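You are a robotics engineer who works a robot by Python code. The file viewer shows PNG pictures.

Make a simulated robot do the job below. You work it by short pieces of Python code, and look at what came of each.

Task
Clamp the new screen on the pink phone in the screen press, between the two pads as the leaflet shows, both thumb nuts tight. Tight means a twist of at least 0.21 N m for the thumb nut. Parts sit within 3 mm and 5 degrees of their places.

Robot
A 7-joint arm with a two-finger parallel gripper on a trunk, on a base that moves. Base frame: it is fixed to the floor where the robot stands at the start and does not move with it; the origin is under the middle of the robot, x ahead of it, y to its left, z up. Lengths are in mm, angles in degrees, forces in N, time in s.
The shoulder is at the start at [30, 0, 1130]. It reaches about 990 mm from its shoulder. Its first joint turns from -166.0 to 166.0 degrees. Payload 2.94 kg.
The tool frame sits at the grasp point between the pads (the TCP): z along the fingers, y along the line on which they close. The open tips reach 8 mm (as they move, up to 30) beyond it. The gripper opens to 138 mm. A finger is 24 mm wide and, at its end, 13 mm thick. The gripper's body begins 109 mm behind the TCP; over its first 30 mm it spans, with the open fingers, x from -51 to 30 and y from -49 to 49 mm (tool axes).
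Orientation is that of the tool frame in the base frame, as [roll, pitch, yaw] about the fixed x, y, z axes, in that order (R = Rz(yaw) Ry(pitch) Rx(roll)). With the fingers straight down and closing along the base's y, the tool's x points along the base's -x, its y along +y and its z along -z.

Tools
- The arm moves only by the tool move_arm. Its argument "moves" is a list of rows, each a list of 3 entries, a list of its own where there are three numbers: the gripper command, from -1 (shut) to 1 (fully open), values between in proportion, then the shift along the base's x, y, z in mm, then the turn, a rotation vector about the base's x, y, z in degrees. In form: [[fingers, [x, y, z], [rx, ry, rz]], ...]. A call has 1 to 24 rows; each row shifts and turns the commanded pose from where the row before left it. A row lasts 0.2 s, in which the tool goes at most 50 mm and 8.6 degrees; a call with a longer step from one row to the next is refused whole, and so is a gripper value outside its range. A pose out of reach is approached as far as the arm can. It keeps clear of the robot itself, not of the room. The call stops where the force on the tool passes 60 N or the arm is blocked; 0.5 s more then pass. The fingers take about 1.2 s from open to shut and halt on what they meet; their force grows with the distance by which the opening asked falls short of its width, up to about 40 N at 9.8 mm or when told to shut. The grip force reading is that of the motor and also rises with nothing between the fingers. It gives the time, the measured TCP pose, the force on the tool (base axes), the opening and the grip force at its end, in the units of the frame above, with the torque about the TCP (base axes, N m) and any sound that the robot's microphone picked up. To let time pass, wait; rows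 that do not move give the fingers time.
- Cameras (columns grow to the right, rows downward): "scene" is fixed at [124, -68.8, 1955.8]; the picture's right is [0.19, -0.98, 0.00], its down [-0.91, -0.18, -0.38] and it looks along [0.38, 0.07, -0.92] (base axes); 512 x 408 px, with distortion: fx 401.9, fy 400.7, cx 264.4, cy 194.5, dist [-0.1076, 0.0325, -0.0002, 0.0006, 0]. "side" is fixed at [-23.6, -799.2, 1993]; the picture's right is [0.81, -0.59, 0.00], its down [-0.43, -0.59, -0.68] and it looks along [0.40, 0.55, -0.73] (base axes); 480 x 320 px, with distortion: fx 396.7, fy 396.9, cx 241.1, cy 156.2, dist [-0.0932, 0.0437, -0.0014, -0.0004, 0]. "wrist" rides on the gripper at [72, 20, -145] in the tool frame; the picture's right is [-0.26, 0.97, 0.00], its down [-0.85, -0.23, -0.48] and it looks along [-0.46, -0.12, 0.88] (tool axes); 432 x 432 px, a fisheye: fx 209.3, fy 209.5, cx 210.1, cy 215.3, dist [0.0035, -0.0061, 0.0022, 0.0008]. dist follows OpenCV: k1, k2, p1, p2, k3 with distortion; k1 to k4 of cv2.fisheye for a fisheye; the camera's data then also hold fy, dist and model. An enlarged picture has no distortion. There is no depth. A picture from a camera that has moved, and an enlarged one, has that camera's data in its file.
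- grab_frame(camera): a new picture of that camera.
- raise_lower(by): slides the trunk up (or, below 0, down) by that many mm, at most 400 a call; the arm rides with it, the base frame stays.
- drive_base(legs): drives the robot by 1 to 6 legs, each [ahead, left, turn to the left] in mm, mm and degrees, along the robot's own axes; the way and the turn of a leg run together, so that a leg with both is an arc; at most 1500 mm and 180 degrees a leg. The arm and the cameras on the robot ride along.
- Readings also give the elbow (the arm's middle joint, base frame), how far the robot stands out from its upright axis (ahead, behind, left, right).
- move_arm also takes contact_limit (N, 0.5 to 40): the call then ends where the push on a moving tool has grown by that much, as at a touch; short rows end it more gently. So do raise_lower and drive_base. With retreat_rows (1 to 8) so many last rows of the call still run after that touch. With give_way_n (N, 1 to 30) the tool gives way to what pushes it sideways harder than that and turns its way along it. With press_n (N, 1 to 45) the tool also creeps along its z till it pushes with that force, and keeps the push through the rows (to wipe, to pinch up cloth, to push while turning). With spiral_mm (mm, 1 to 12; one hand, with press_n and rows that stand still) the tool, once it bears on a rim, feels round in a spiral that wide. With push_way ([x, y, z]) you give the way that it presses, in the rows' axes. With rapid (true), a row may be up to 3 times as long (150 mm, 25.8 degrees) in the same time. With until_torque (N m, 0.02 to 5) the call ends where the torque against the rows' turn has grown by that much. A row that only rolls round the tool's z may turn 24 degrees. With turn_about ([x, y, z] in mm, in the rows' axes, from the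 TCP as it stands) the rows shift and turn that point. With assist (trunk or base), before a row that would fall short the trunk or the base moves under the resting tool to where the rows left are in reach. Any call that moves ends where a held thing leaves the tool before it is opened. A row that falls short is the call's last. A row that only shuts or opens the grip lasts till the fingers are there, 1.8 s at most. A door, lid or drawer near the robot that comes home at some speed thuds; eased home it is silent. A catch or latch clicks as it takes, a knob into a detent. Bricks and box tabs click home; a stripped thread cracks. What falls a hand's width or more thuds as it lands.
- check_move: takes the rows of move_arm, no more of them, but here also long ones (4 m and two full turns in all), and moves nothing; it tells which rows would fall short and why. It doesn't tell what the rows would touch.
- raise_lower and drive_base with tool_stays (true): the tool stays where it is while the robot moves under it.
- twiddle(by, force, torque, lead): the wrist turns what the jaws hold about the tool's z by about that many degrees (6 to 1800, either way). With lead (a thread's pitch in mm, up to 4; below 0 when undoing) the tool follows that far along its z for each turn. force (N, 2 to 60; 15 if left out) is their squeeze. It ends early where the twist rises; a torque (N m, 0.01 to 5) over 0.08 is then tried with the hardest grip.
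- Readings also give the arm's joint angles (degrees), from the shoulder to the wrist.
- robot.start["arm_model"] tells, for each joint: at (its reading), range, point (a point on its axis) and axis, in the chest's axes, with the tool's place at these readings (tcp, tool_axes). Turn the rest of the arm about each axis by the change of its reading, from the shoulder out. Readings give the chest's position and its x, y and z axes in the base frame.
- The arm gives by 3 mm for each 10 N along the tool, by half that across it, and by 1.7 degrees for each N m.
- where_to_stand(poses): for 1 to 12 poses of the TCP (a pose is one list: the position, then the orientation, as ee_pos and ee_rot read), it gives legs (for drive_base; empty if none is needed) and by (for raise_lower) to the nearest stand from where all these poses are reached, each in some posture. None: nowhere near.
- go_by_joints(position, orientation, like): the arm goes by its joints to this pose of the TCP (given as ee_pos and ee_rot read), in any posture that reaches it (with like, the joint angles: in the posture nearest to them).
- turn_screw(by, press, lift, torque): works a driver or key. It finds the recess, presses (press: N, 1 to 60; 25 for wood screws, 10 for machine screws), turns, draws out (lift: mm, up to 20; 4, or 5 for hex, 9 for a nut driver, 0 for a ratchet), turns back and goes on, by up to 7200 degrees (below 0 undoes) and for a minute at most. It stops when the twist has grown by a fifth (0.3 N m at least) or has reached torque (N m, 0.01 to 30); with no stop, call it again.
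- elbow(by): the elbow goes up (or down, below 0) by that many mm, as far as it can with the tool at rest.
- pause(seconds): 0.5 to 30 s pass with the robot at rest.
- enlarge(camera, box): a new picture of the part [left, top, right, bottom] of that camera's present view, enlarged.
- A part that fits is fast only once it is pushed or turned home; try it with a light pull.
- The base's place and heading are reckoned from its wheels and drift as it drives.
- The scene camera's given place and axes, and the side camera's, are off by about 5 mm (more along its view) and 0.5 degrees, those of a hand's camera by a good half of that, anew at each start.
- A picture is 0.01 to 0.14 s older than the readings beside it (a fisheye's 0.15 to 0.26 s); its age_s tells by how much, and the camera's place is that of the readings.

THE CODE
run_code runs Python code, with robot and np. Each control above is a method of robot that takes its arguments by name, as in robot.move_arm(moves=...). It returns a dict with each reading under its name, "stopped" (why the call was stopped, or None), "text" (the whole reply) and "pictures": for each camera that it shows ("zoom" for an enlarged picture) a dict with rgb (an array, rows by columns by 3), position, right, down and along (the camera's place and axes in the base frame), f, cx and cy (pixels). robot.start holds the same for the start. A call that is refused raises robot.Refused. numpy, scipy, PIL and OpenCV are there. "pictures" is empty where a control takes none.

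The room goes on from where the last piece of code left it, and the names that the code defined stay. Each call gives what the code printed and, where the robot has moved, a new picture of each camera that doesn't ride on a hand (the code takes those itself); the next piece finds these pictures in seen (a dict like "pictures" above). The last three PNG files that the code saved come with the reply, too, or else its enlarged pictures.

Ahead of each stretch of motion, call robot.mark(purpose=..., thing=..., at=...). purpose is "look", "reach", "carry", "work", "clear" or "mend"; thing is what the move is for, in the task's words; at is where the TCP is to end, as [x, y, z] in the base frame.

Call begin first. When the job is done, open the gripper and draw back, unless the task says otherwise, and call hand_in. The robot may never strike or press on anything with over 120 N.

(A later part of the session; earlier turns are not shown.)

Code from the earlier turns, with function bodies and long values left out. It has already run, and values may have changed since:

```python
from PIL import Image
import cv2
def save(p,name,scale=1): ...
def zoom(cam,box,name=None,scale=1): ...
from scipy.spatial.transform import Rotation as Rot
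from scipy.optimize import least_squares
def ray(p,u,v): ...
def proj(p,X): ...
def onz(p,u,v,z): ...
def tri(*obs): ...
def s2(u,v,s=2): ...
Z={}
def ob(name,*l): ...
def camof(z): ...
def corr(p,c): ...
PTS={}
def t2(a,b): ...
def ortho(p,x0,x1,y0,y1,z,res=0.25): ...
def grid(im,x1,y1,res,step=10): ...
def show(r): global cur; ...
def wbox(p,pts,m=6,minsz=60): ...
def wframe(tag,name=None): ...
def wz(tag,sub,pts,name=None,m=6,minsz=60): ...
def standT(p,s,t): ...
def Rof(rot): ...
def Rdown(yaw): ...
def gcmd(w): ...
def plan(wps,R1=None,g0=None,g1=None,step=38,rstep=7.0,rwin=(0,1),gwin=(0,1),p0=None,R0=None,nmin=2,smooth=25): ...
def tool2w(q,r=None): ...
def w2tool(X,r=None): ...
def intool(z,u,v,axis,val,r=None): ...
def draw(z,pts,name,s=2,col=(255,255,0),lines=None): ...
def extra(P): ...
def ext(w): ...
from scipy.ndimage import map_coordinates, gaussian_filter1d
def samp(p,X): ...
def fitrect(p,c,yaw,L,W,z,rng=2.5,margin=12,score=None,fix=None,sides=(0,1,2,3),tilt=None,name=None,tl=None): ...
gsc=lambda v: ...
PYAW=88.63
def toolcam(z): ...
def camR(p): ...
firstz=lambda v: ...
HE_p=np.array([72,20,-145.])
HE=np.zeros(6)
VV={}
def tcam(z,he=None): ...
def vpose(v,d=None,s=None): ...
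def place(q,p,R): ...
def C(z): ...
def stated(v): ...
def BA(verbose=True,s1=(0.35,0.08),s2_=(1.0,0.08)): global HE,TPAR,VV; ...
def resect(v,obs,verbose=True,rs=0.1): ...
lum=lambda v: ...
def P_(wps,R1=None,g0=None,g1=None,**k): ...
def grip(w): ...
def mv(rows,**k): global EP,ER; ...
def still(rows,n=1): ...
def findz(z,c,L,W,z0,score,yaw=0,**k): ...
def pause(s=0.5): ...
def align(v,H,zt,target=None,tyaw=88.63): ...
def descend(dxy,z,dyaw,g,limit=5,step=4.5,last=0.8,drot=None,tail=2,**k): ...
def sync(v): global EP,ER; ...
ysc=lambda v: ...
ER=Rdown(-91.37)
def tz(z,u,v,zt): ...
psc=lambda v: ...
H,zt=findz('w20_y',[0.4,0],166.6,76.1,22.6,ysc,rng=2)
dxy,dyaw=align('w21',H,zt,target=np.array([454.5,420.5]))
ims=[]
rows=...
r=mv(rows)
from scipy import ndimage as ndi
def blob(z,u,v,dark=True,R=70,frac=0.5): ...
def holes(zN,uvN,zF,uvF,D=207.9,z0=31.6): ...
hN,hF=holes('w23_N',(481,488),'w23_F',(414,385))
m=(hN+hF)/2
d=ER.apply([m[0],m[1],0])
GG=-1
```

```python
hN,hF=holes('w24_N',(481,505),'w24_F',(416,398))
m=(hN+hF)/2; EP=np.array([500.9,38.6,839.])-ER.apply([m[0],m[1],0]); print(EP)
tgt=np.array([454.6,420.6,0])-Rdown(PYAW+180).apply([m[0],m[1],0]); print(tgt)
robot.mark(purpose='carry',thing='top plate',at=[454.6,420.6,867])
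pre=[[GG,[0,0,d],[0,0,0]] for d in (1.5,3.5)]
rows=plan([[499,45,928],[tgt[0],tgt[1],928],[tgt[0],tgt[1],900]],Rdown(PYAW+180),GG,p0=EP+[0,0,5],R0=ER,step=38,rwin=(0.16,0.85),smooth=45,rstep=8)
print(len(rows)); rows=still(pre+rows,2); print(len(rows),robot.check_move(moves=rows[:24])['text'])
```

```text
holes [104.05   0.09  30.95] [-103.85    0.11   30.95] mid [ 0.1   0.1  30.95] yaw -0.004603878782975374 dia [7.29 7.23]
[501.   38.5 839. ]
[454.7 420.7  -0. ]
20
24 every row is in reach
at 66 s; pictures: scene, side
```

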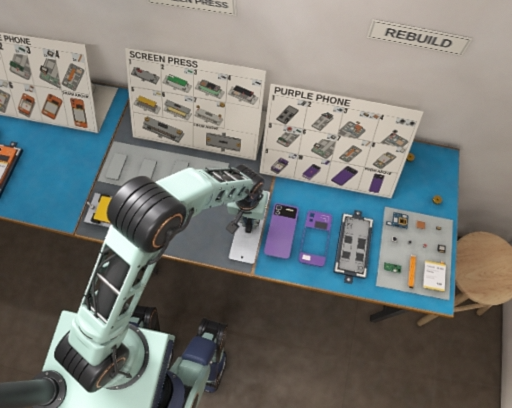

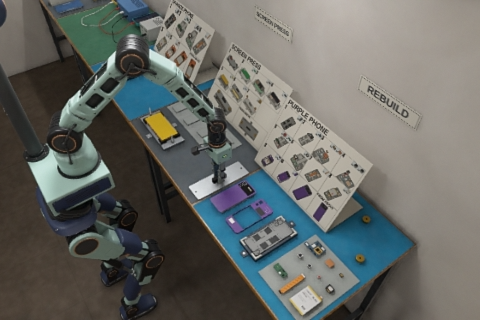

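```python
r=mv(rows); print(r.get('mean force'))
wframe('w25'); wz('w25','N',[tool2w([104,0,31])],'b.png',minsz=72); wz('w25','F',[tool2w([-104,0,31])],minsz=72)
wz('w25','p',[tool2w([sx*118,sy*50,31]) for sx in(1,-1) for sy in (1,-1)]+[PTS['rackNL'],PTS['rackFL']],'a.png')
Z['sd_25']=zoom('side',[130,92,220,152],'c.png',2)
```

```text
t 71.3 pos [454.3, 420.9, 900.7] rot [-179.9, 0.0, -91.5] F [0.2, 0.2, -4.5] T [-0.01, -0.01, 0.0] w 17.7 gf 39.9 stopped None
   est [454.7 420.7 900. ] [-180.      0.    -91.37]
[0.26, 0.38, -3.47]
at 71 s; pictures: scene, side, b.png, a.png, c.png
```

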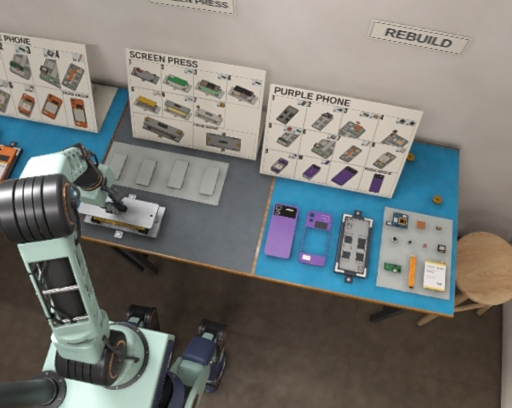

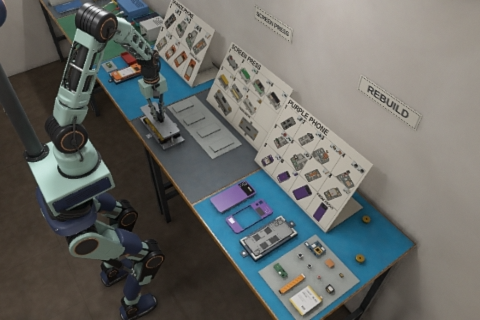

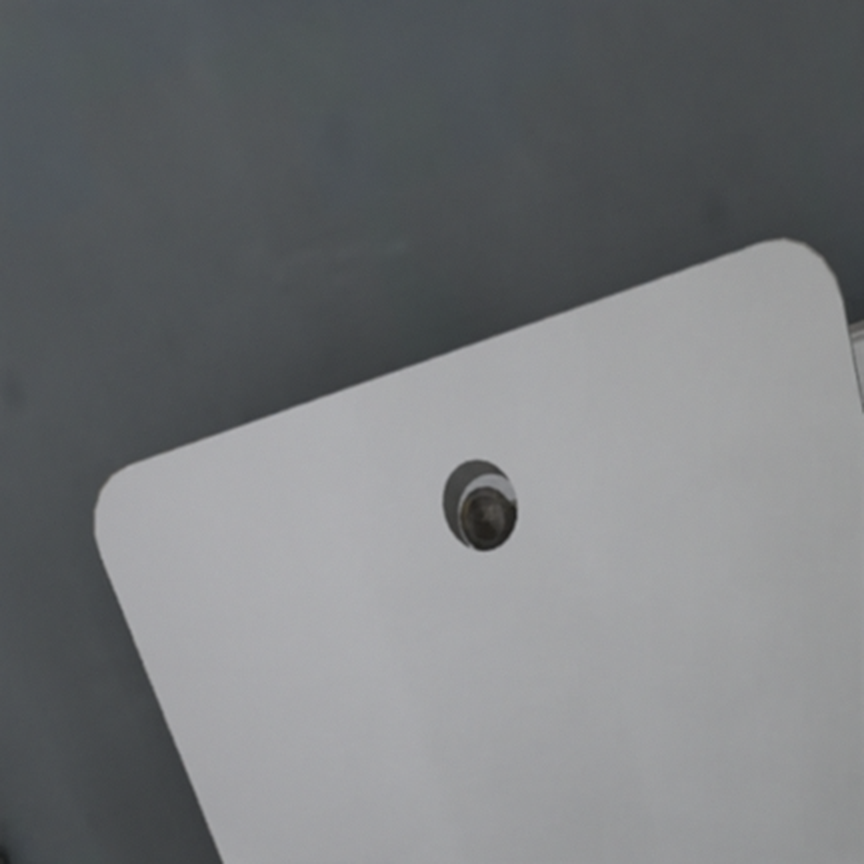

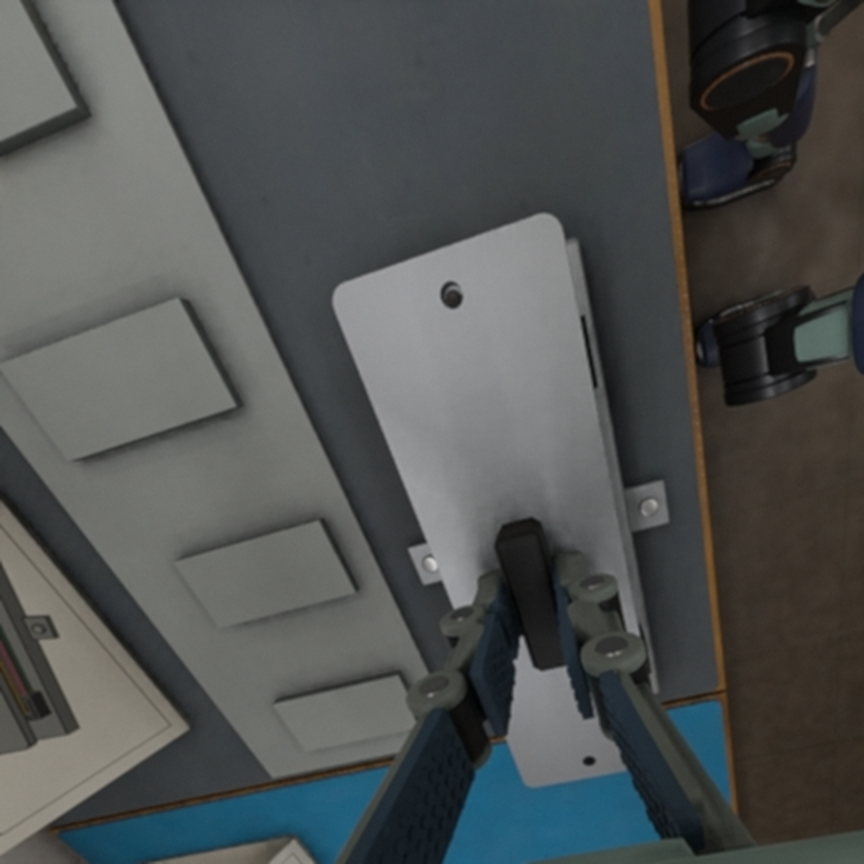

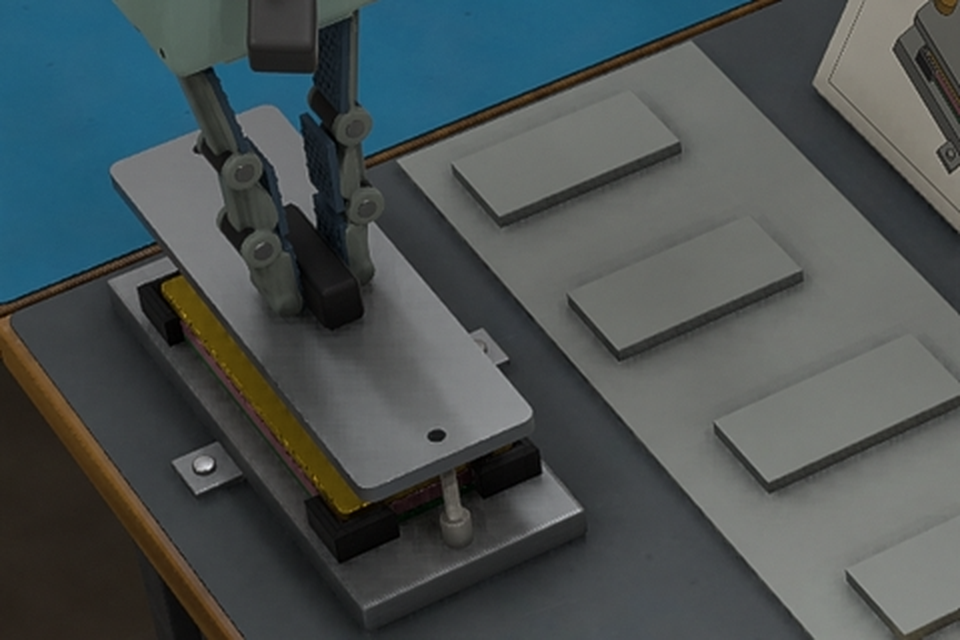

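```python
hN,hF=holes('w25_N',(481,505),'w24_F',(416,398)) if False else (hN,hF)
print(blob('w25_F',416,398,frac=0.4)[:2],blob('w24_F',416,398,frac=0.4)[:2], Z['w25_F']['cx'],Z['w24_F']['cx'],Z['w25_F']['cy'],Z['w24_F']['cy'])
resect('w25',[('w25_N','studR',488,517),('w25_p','cNR',578,239),('w25_p','cNL',659,693),('w25_p','boltN',649,507),('w25_p','bolt',430,565),('w25_p','rackFL',273,779),('w25_p','lfS',190,727)])
p,R=vpose('w25'); a=p+R@hN; b=p+R@hF
print(a,PTS['studR'],b,PTS['studL'])
dR=PTS['studR']-a; dL=PTS['studL']-b; dxy=(dR+dL)[:2]/2; dyaw=np.degrees((dR[0]-dL[0])/208); print(dxy,dyaw)
print(tri((C('sd_25'),*s2(436,436)),(C('w25_N'),*s2(481,505))))
```

```text
(np.float64(416.0740740740741), np.float64(398.7530864197531)) (np.float64(415.5440251572327), np.float64(398.5440251572327)) 93.2 93.2 -140.5 -140.5
w25 offset [-0.73  0.93 -0.05 -0.02  0.03  0.02] pose [453.57 421.83 900.65] stated [ 0.75  0.72  1.84 -0.01 -0.03 -0.03] res [-0.   0.1 -0.5 -0.3  0.1  0.1  0.6  0.3  0.6 -0.4 -0.3 -0.4 -0.1  0.2]
[450.82 317.81 869.73] [452.11 316.69 856.39] [456.18 525.64 869.67] [457.08 524.51 856.48]
[ 1.1  -1.13] 0.10654779211169804
(array([450.55, 317.84, 869.41]), [0.2537081362196679, 0.25370813621964466])
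at 71 s; pictures: none, as the robot has not moved
```

```python
sync('w25')
robot.mark(purpose='carry',thing='top plate',at=[454.7,420.7,866.3])
rows=[[GG,[1.15,-1.13,-1.5],[0,0,0.1]]]+[[GG,[0,0,-d],[0,0,0]] for d in (2.5,2.5,2.5,3,4,4.5,4.5,3.5,2.5,1.7,1.2,0.9,0.7)]
print(sum(r_[1][2] for r_ in rows))
r=mv(still(rows,2),contact_limit=6); print(r.get('mean force'))
wframe('w26'); wz('w26','p',[tool2w([sx*118,sy*50,31]) for sx in(1,-1) for sy in (1,-1)],'a.png')
Z['sd_26']=zoom('side',[130,98,214,154],'c.png',2)
```

```text
-35.5
t 74.4 pos [454.3, 419.8, 870.5] rot [-179.9, -0.1, -91.5] F [-0.7, -0.7, -1.9] T [-0.1, -0.05, -0.02] w 17.7 gf 39.6 stopped stopped in row 13: the force on the tool changed by as much as was asked; the commanded pose now lies on the row's line, as far along as the tool got
   est [454.72 420.7  870.5 ] [-179.93   -0.02  -91.38]
None
at 74 s; pictures: scene, side, a.png, c.png
```

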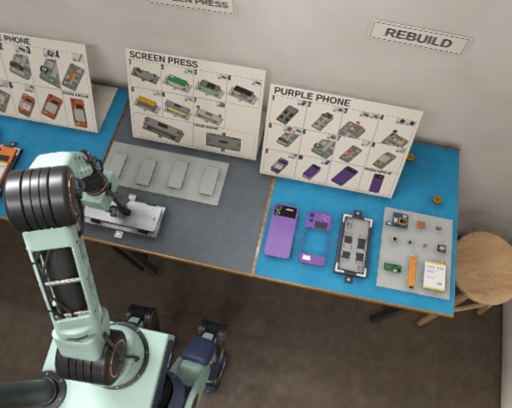

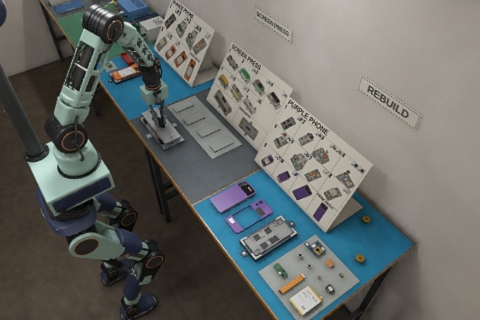

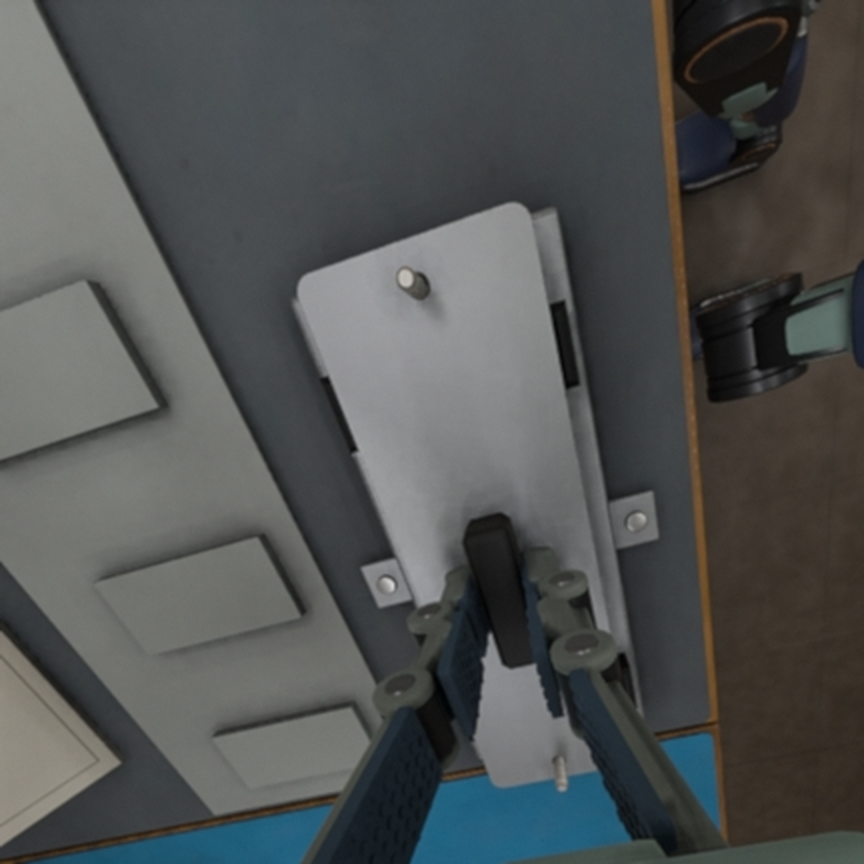

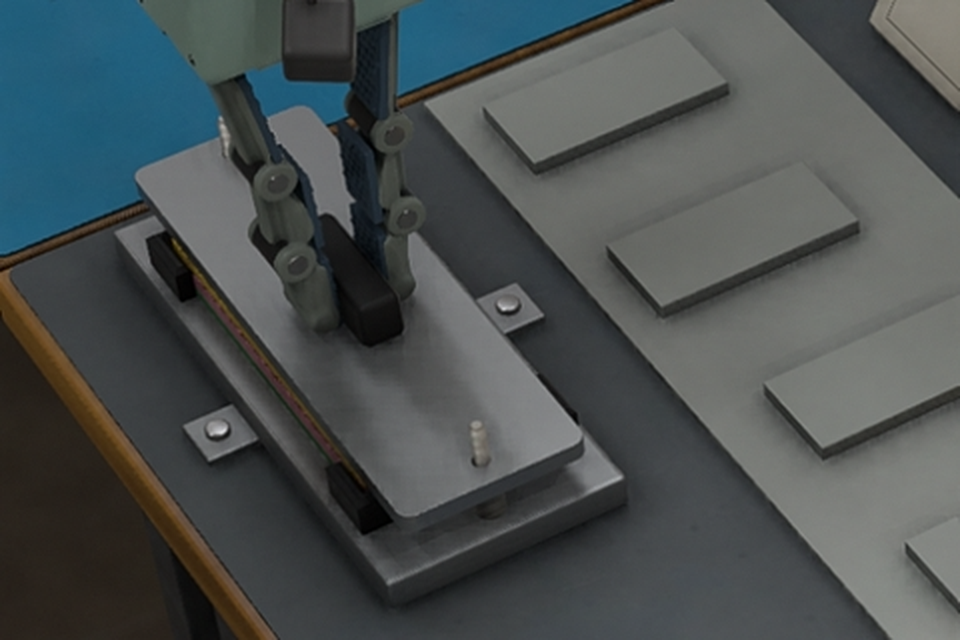

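```python
resect('w26',[('w26_p','studR',406,277),('w26_p','studL',562,786),('w26_p','cNR',555,208),('w26_p','cFR',292,302),('w26_p','boltN',636,521),('w26_p','bolt',386,584),('w26_p','rackFL',214,816),('w26_p','lfS',121,763)])
p,R=vpose('w26'); print(p+R@hN,p+R@hF)
# plate thickness from the side view at the first place
Z['sd_26b']=zoom('side',[150,128,198,160],'a.png',2)
for z,uv in [('sd_top',[(500,407),(500,424)]),]:
    X=onz(C(z),*s2(*uv[0]),807.4); print(X,[ (t,(proj(C(z),X-[0,0,t])+.5)*2-.5) for t in (6,8)])
im=cv2.resize(Z['sd_top']['rgb'][170:250,200:320].astype(np.uint8),None,fx=8,fy=8,interpolation=cv2.INTER_CUBIC); Image.fromarray(im).save('b.png')
```

```text
w26 offset [ 0.04  0.82 -0.02 -0.05  0.13 -0.06] pose [454.34 420.62 870.48] stated [ 0.53 -0.78  0.42 -0.19 -0.13  0.01] res [ 0.   0.3  0.1  0.8 -0.3  0.1 -0.2 -1.   0.1  0.   0.4  0.3  0.2 -0.5 -0.1 -0.7]
[451.4  316.53 839.81] [457.05 524.35 839.26]
[491.88   2.69 807.4 ] [(6, array([500.47, 418.46])), (8, array([500.62, 422.27]))]
at 74 s; pictures: a.png, b.png
```

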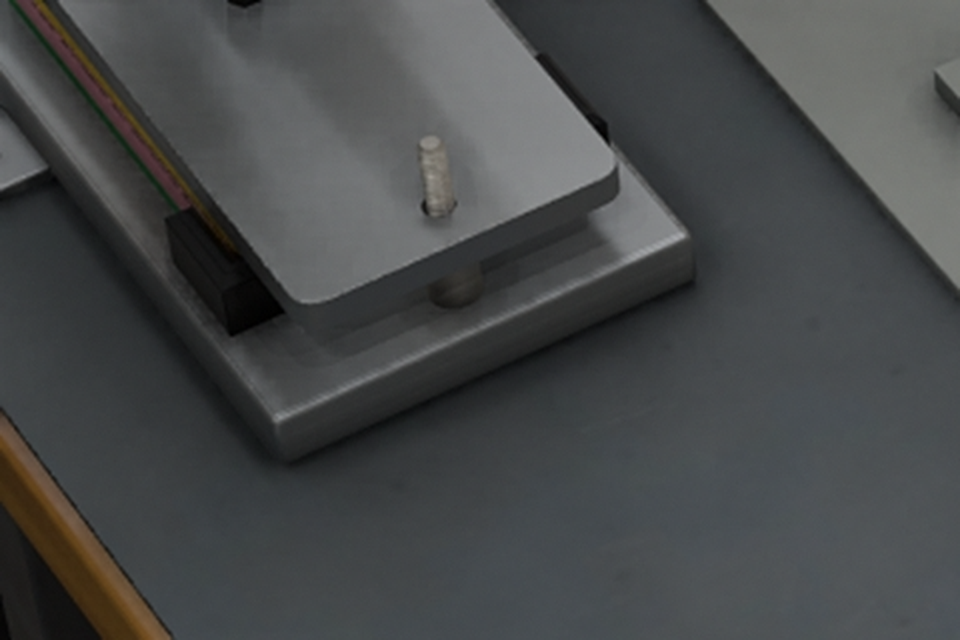

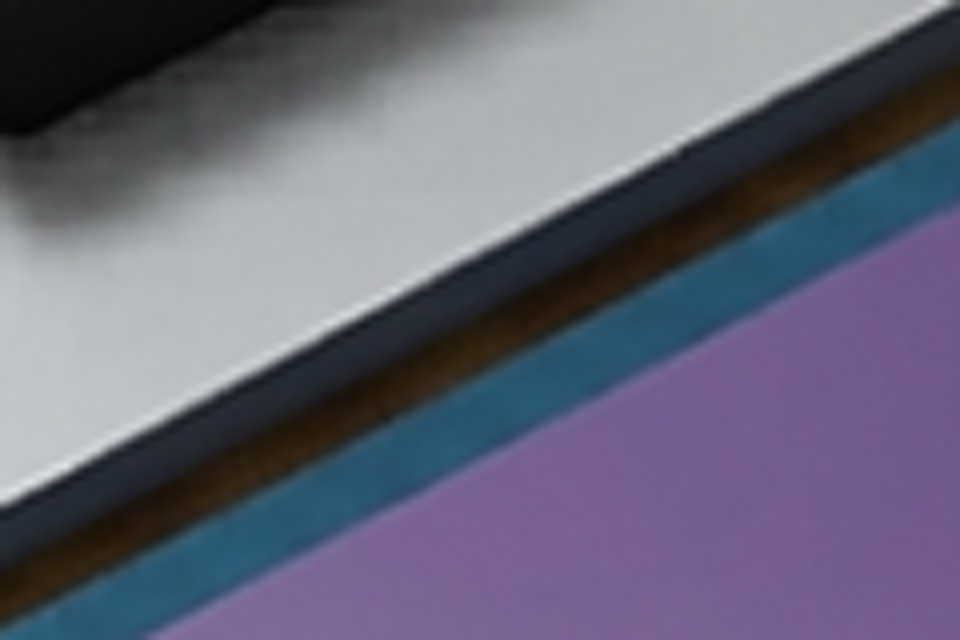

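```python
VV['w22']=VV['w21']
for zz in (829.4,831.4):
    print(zz)
    fitrect(C('w22_y'),[454.7,420.8],88.63,166.5,76.2,zz,score=ysc,rng=2.5)
    fitrect(C('sd_22'),[454.7,420.8],88.63,166.5,76.2,zz,score=lambda v:v[:,0],rng=3.5,sides=(0,3),fix=True,name='a.png')
im=cv2.resize(Z['sd_22']['rgb'][170:260,150:300].astype(np.uint8),None,fx=7,fy=7,interpolation=cv2.INTER_CUBIC)
im2=cv2.resize(Z['sd_21']['rgb'][170:260,150:300].astype(np.uint8),None,fx=7,fy=7,interpolation=cv2.INTER_CUBIC)
Image.fromarray(np.concatenate([im2,im])).save('b.png')
im=cv2.resize(Z['sd_22']['rgb'][55:145,60:210].astype(np.uint8),None,fx=7,fy=7,interpolation=cv2.INTER_CUBIC)
im2=cv2.resize(Z['sd_21']['rgb'][55:145,60:210].astype(np.uint8),None,fx=7,fy=7,interpolation=cv2.INTER_CUBIC)
Image.fromarray(np.concatenate([im2,im])).save('c.png')
```

```text
829.4
rect [455.02 421.08  88.91 166.6   76.18] n [12, 13, 38, 35] of [18, 18, 48, 48]
rect [454.51 421.13  88.84 166.5   76.2 ] n [15, 0, 0, 28] of [18, 0, 0, 48]
831.4
rect [454.72 420.22  88.91 164.72  75.32] n [11, 14, 37, 36] of [18, 18, 47, 47]
rect [453.65 418.89  88.86 166.5   76.2 ] n [15, 0, 0, 31] of [18, 0, 0, 48]
at 74 s; pictures: a.png, b.png, c.png
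```

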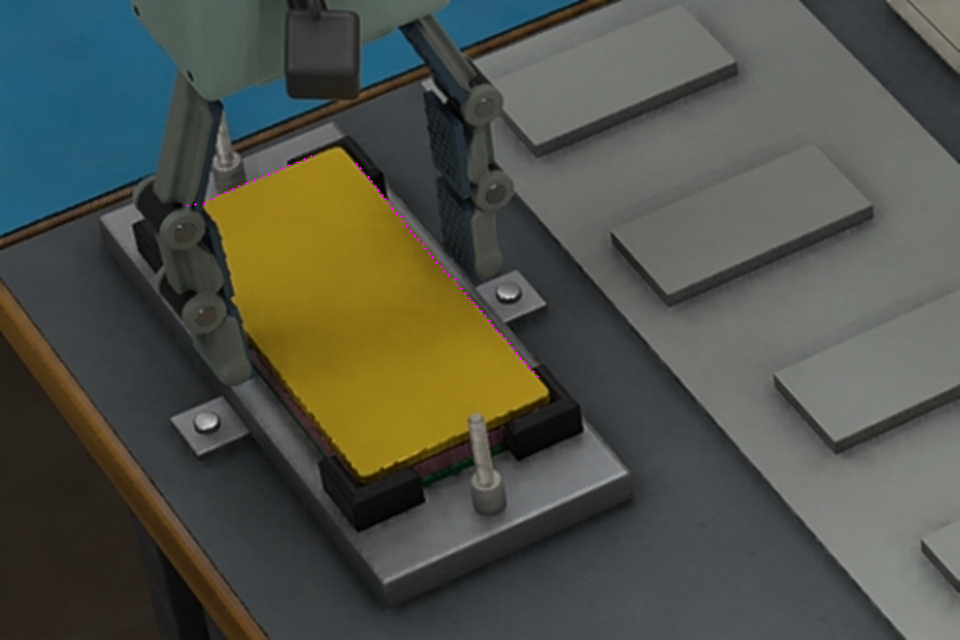

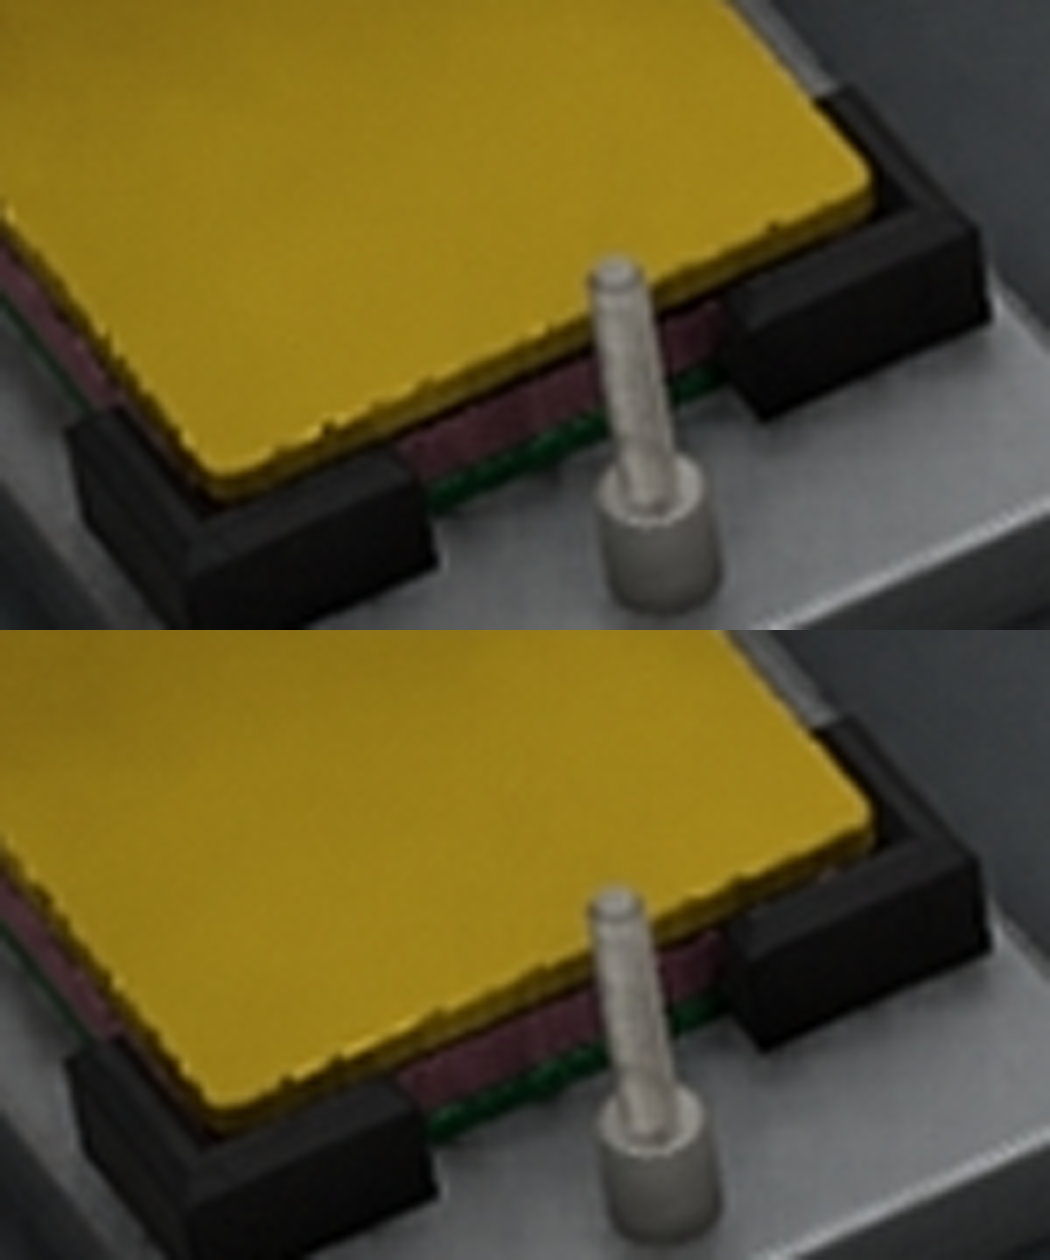

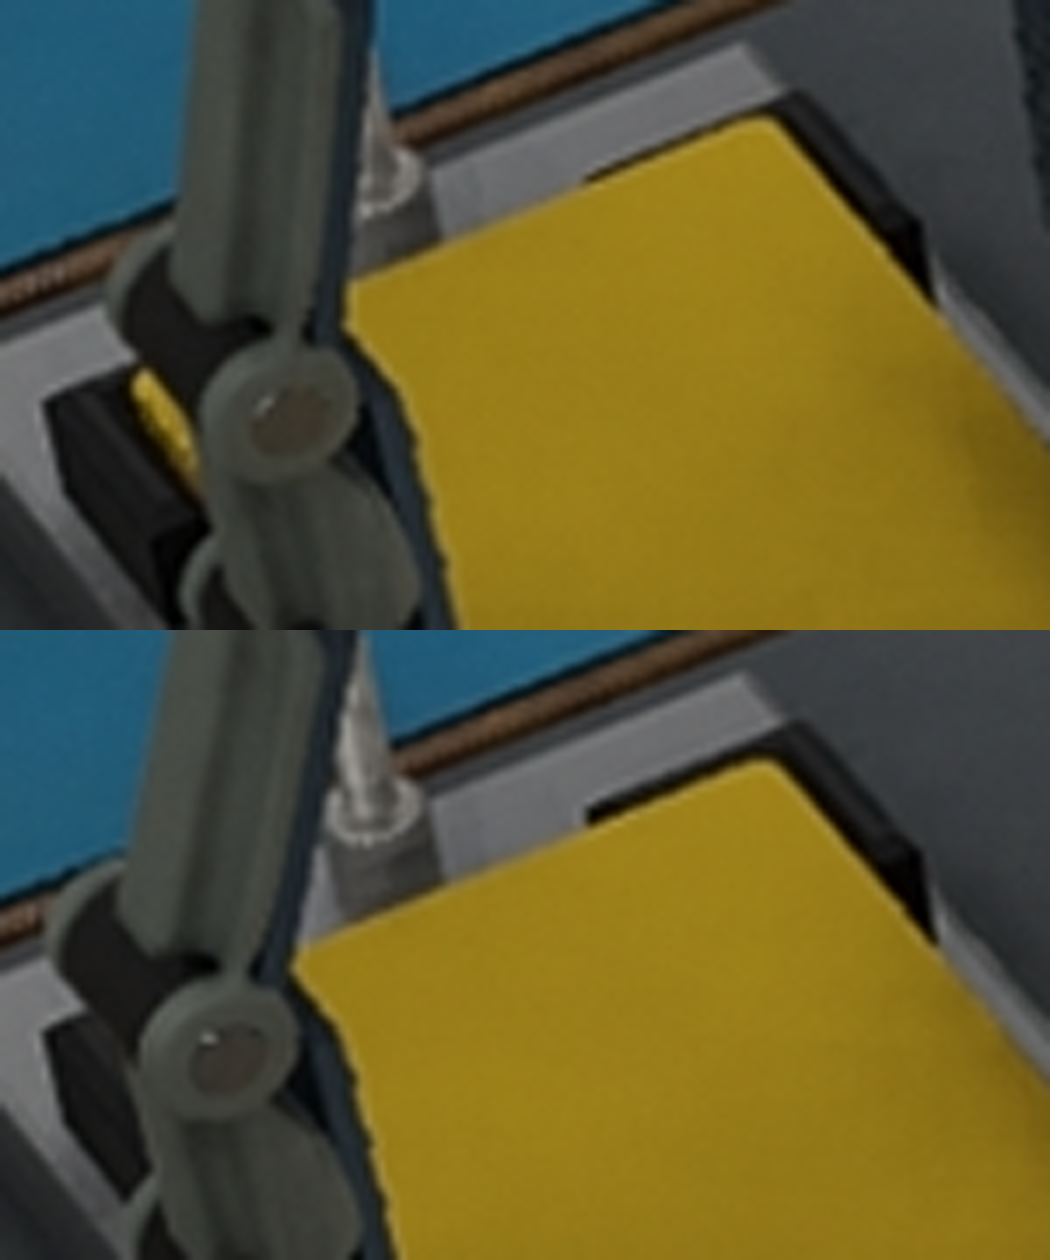

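```python
def edgepts(p,x,z,score,rng=2.5,margin=8,sides=(0,1,2,3)):
    c=np.array(x[:2]);a=np.radians(x[2]);e=np.array([np.cos(a),np.sin(a)]);n=np.array([-e[1],e[0]]);L,W=x[3:5];out=[]
    for s,(nn,tt,h,hl) in enumerate([(e,n,L/2,W/2),(-e,n,L/2,W/2),(n,e,W/2,L/2),(-n,e,W/2,L/2)]):
        if s not in sides: continue
        for t in np.arange(-hl+margin,hl-margin+.1,1.5):
            d=np.arange(-rng,rng+.01,0.03); XY=c+tt*t+nn*(h+d[:,None]); X=np.c_[XY,np.full(len(d),z)]; v,ok=samp(p,X)
            if not ok.all(): continue
            g=-gaussian_filter1d(score(v),10,order=1); i=int(np.argmax(g))
            if 5<i<len(d)-5: out.append((s,*ray(p,*proj(p,X[i]))))
    return out
def fit6(E,x0,L,W):
    S=np.array([e[0] for e in E]);O=np.array([e[1] for e in E]);D=np.array([e[2] for e in E])
    def res(x):
        R=Rot.from_euler('xyz',x[3:],degrees=True).as_matrix(); o=(O-x[:3])@R; d=D@R; q=o-d*(o[:,2]/d[:,2])[:,None]
        return np.choose(S,[q[:,0]-L/2,-q[:,0]-L/2,q[:,1]-W/2,-q[:,1]-W/2])
    x=least_squares(res,x0,loss='cauchy',f_scale=0.2).x; R=Rot.from_euler('xyz',x[3:],degrees=True)
    print(x,'corners z (FL,NL,FR,NR)',np.array([(x[:3]+R.apply([a*L/2,b*W/2,0]))[2] for a in(1,-1) for b in(-1,1)]),'ends',x[:3]+R.apply([L/2,0,0]),x[:3]+R.apply([-L/2,0,0])); return x
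for z,zs_,zz in [('w21_y','sd_21',831.8),('w22_y','sd_22',829.4)]:
    E=edgepts(C(z),[454.7,420.6,88.8,166.5,76.2],zz,ysc)
    fit6(E,[454.7,420.6,zz,0,0,88.8],166.5,76.2)
    E2=edgepts(C(zs_),[454.7,420.6,88.8,166.5,76.2],zz,lambda v:v[:,0],sides=(0,1,3))
    fit6(E+E2,[454.7,420.6,zz,0,0,88.8],166.5,76.2)
# height of the guides
print(tri((C('w18_R'),*s2(800,243)),(C('sd_press'),*s2(356,530))))
im=cv2.resize(Z['w22_y']['rgb'][100:220,120:310].astype(np.uint8),None,fx=5,fy=5,interpolation=cv2.INTER_CUBIC)
im2=cv2.resize(Z['w21_y']['rgb'][100:220,120:310].astype(np.uint8),None,fx=5,fy=5,interpolation=cv2.INTER_CUBIC)
Image.fromarray((255*(np.concatenate([im2,im])/255.)**0.6).astype(np.uint8)).save('c.png')
Z['sc_26']=zoom('scene',[100,195,175,255],'a.png',2)
```

```text
[454.55 419.98 831.46  -0.05  -0.4   88.95] corners z (FL,NL,FR,NR) [832.08 832.01 830.91 830.83] ends [456.08 503.21 832.05] [453.02 336.75 830.87]
[454.46 420.16 831.71   0.11  -0.13  88.95] corners z (FL,NL,FR,NR) [831.83 831.97 831.45 831.59] ends [455.98 503.4  831.9 ] [452.93 336.93 831.52]
[455.03 421.   829.52   0.21  -0.07  88.91] corners z (FL,NL,FR,NR) [829.49 829.77 829.28 829.56] ends [456.61 504.24 829.63] [453.45 337.77 829.42]
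[454.96 421.15 829.62   0.49   0.16  88.95] corners z (FL,NL,FR,NR) [829.06 829.72 829.53 830.18] ends [456.48 504.38 829.39] [453.44 337.91 829.86]
(array([407.56, 331.54, 825.9 ]), [0.5449877299053373, 0.544987729905447])
at 74 s; pictures: c.png, a.png
```

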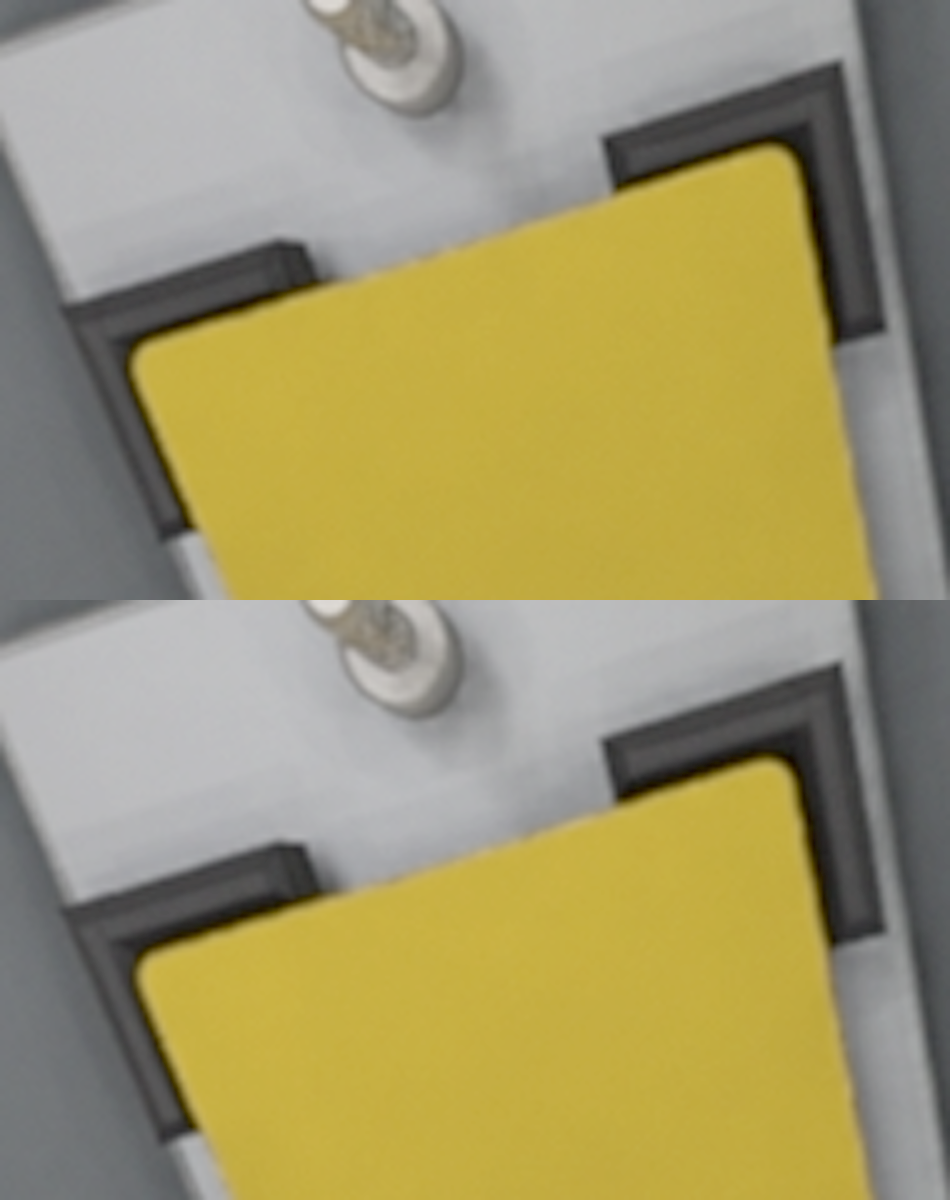

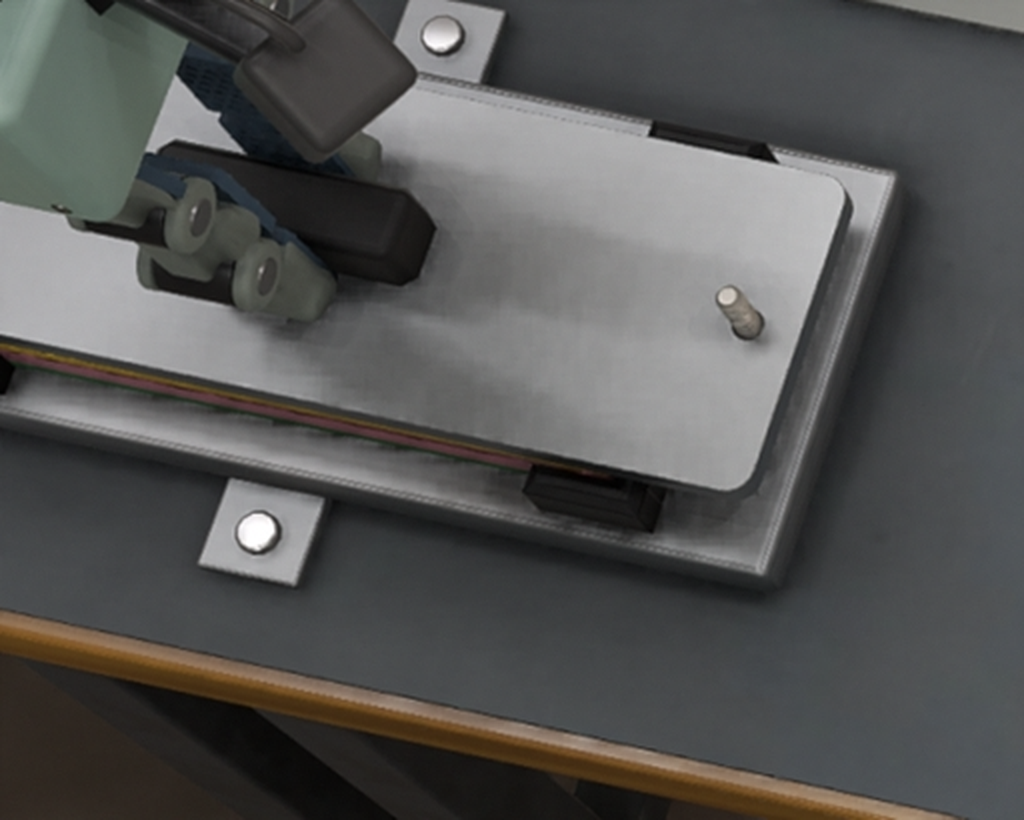

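```python
print(tri((C('sc_26'),*s2(746,323)),(C('sd_26b'),*s2(438,206))))
sync('w26')
rows=[[GG,[0.4,0.1,-0.5],[0,0,0]]]+[[GG,[0,0,-d],[0,0,0]] for d in (0.8,0.8,0.7,0.6,0.6)]
r=mv(still(rows,3),contact_limit=10); print(r.get('mean force'))
wframe('w27'); wz('w27','p',[tool2w([sx*118,sy*50,31]) for sx in(1,-1) for sy in (1,-1)],'a.png')
Z['sd_27']=zoom('side',[150,128,198,160],'b.png',2)
```

```text
(array([452.08, 317.51, 837.19]), [0.14841873724363272, 0.1484187372436195])
t 76.4 pos [454.5, 419.8, 870.2] rot [-179.9, -0.1, -91.5] F [-0.7, 0.6, 4.7] T [-0.1, 0.02, -0.02] w 17.7 gf 39.5 stopped None
   est [454.74 420.72 866.48] [179.97  -0.15 -91.56]
[-0.36, -0.21, 4.59]
at 76 s; pictures: scene, side, a.png, b.png
```

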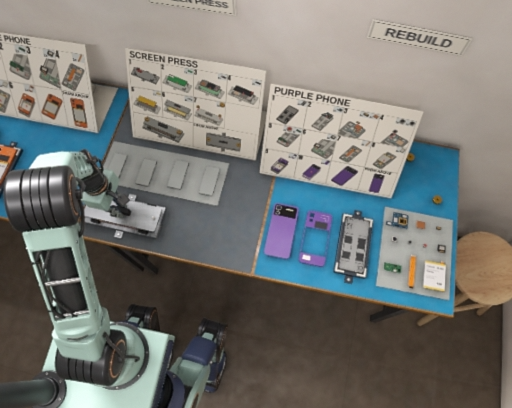

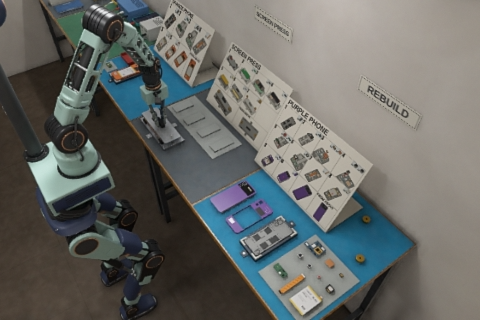

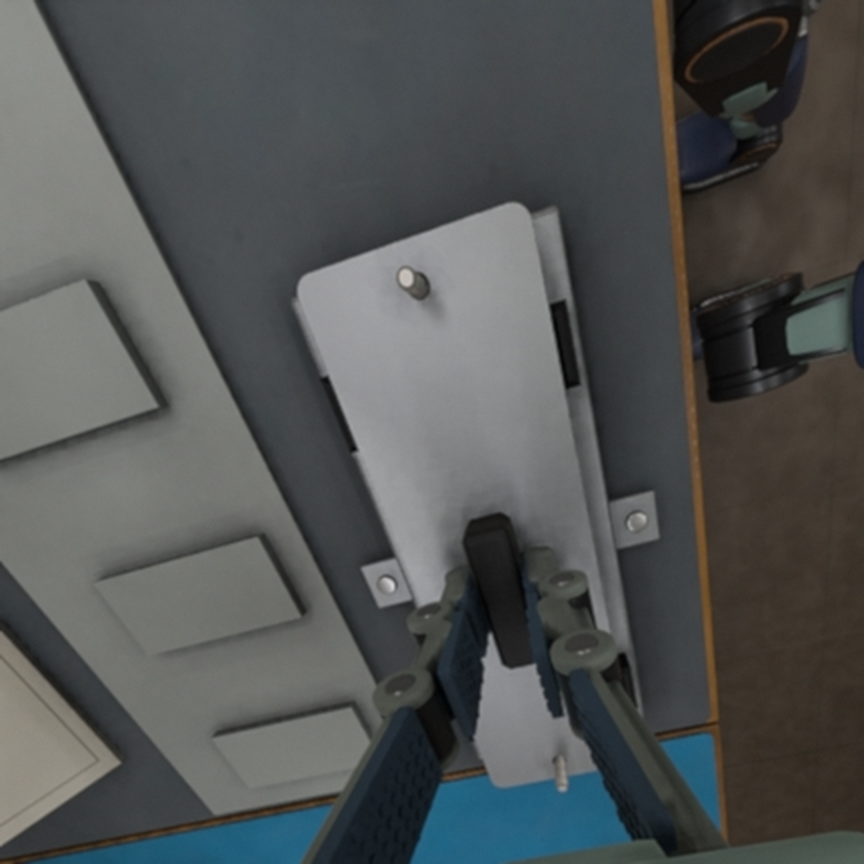

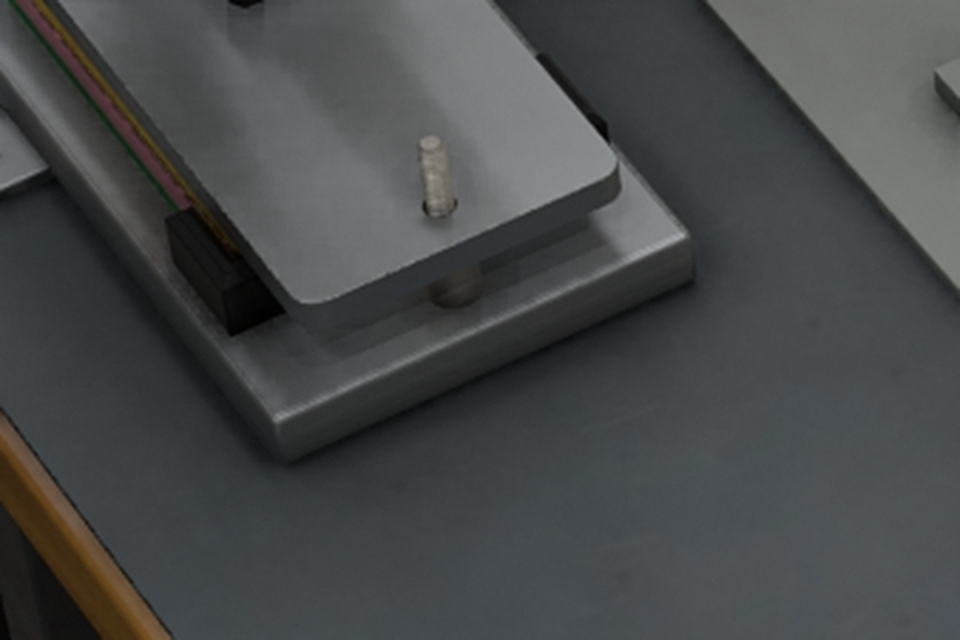

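```python
Z['sd_27b']=zoom('side',[136,110,184,142],'a.png',2)
Z['sc_27']=zoom('scene',[84,205,159,265])
e=np.array([np.cos(np.radians(88.63)),np.sin(np.radians(88.63)),0]); n=np.array([-e[1],e[0],0]); c0=np.array([454.6,420.6,0])
def vortho(p,off,res=0.1,t0=-60,t1=60,z0=806,z1=846):
    T,ZZ=np.meshgrid(np.arange(t1,t0,-res*1.2),np.arange(z1,z0,-res))
    X=c0+n*off+T[...,None]*e+ZZ[...,None]*[0,0,1]; uv=proj(p,X).astype(np.float32)
    im=cv2.remap(p['rgb'].astype(np.uint8),uv[...,0],uv[...,1],cv2.INTER_CUBIC); im=(255*(im/255.)**0.6).astype(np.uint8)
    for z in range(810,z1,5):
        r=int((z1-z)/res); cv2.line(im,(0,r),(40,r),(0,255,255),1); cv2.line(im,(480,r),(520,r),(0,255,255),1); cv2.putText(im,str(z),(42,r+4),0,0.4,(255,255,0),1)
    return im
Image.fromarray(np.concatenate([vortho(C('sd_27b'),38.1),vortho(C('sc_27'),38.1),vortho(C('sd_25'),38.1)])).save('b.png')
for zz in (837.5,839.5):
    print(zz); fitrect(C('sd_26'),[454.6,420.6],88.63,233,78,zz,rng=3,sides=(1,3),fix=True,tl=lambda s,t:s==1 or t<-10)
    resect('w27',[('w27_p','studR',406,277),('w27_p','studL',562,786),('w27_p','cNR',555,207),('w27_p','cFR',292,301),('w27_p','boltN',636,521),('w27_p','bolt',386,584),('w27_p','rackFL',214,816),('w27_p','lfS',121,763)],verbose=zz<838)
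    fitrect(C('w27_p'),[454.6,420.6],88.63,233,78,zz,rng=3,sides=(1,2,3),tl=lambda s,t:s==1 or t<-10)
    fitrect(C('sc_26'),[454.6,420.6],88.63,233,78,zz,rng=3,sides=(1,2,3),tl=lambda s,t:s==1 or t<-10)
fitrect(C('sc_top'),[500.9,38.6],-1.38,233,78,807.9,rng=3,score=lum)
```

```text
837.5
rect [453.63 421.92  88.49 233.    78.  ] n [0, 19, 0, 26] of [0, 19, 0, 32]
w27 offset [-0.11  0.89  0.17 -0.03  0.12 -0.06] pose [454.39 420.69 870.37] stated [ 0.51 -0.79  0.52 -0.19 -0.13  0.02] res [-0.   0.1  0.1  0.8 -0.3  0.4 -0.3 -0.7  0.2 -0.   0.4  0.3  0.2 -0.5 -0.1 -0.7]
rect [455.56 420.5   88.48 233.    78.28] n [0, 19, 26, 11] of [0, 19, 32, 32]
rect [455.92 421.39  88.43 233.    78.5 ] n [0, 19, 32, 19] of [0, 19, 32, 32]
839.5
rect [452.72 419.99  88.51 233.    78.  ] n [0, 19, 0, 25] of [0, 19, 0, 32]
rect [455.33 421.    88.45 233.    77.31] n [0, 18, 26, 10] of [0, 18, 32, 32]
rect [455.38 420.72  88.42 233.    78.41] n [0, 19, 32, 20] of [0, 19, 32, 32]
rect [500.56  38.31  -1.43 232.54  75.93] n [18, 18, 70, 70] of [18, 18, 70, 70]
at 76 s; pictures: a.png, b.png
```

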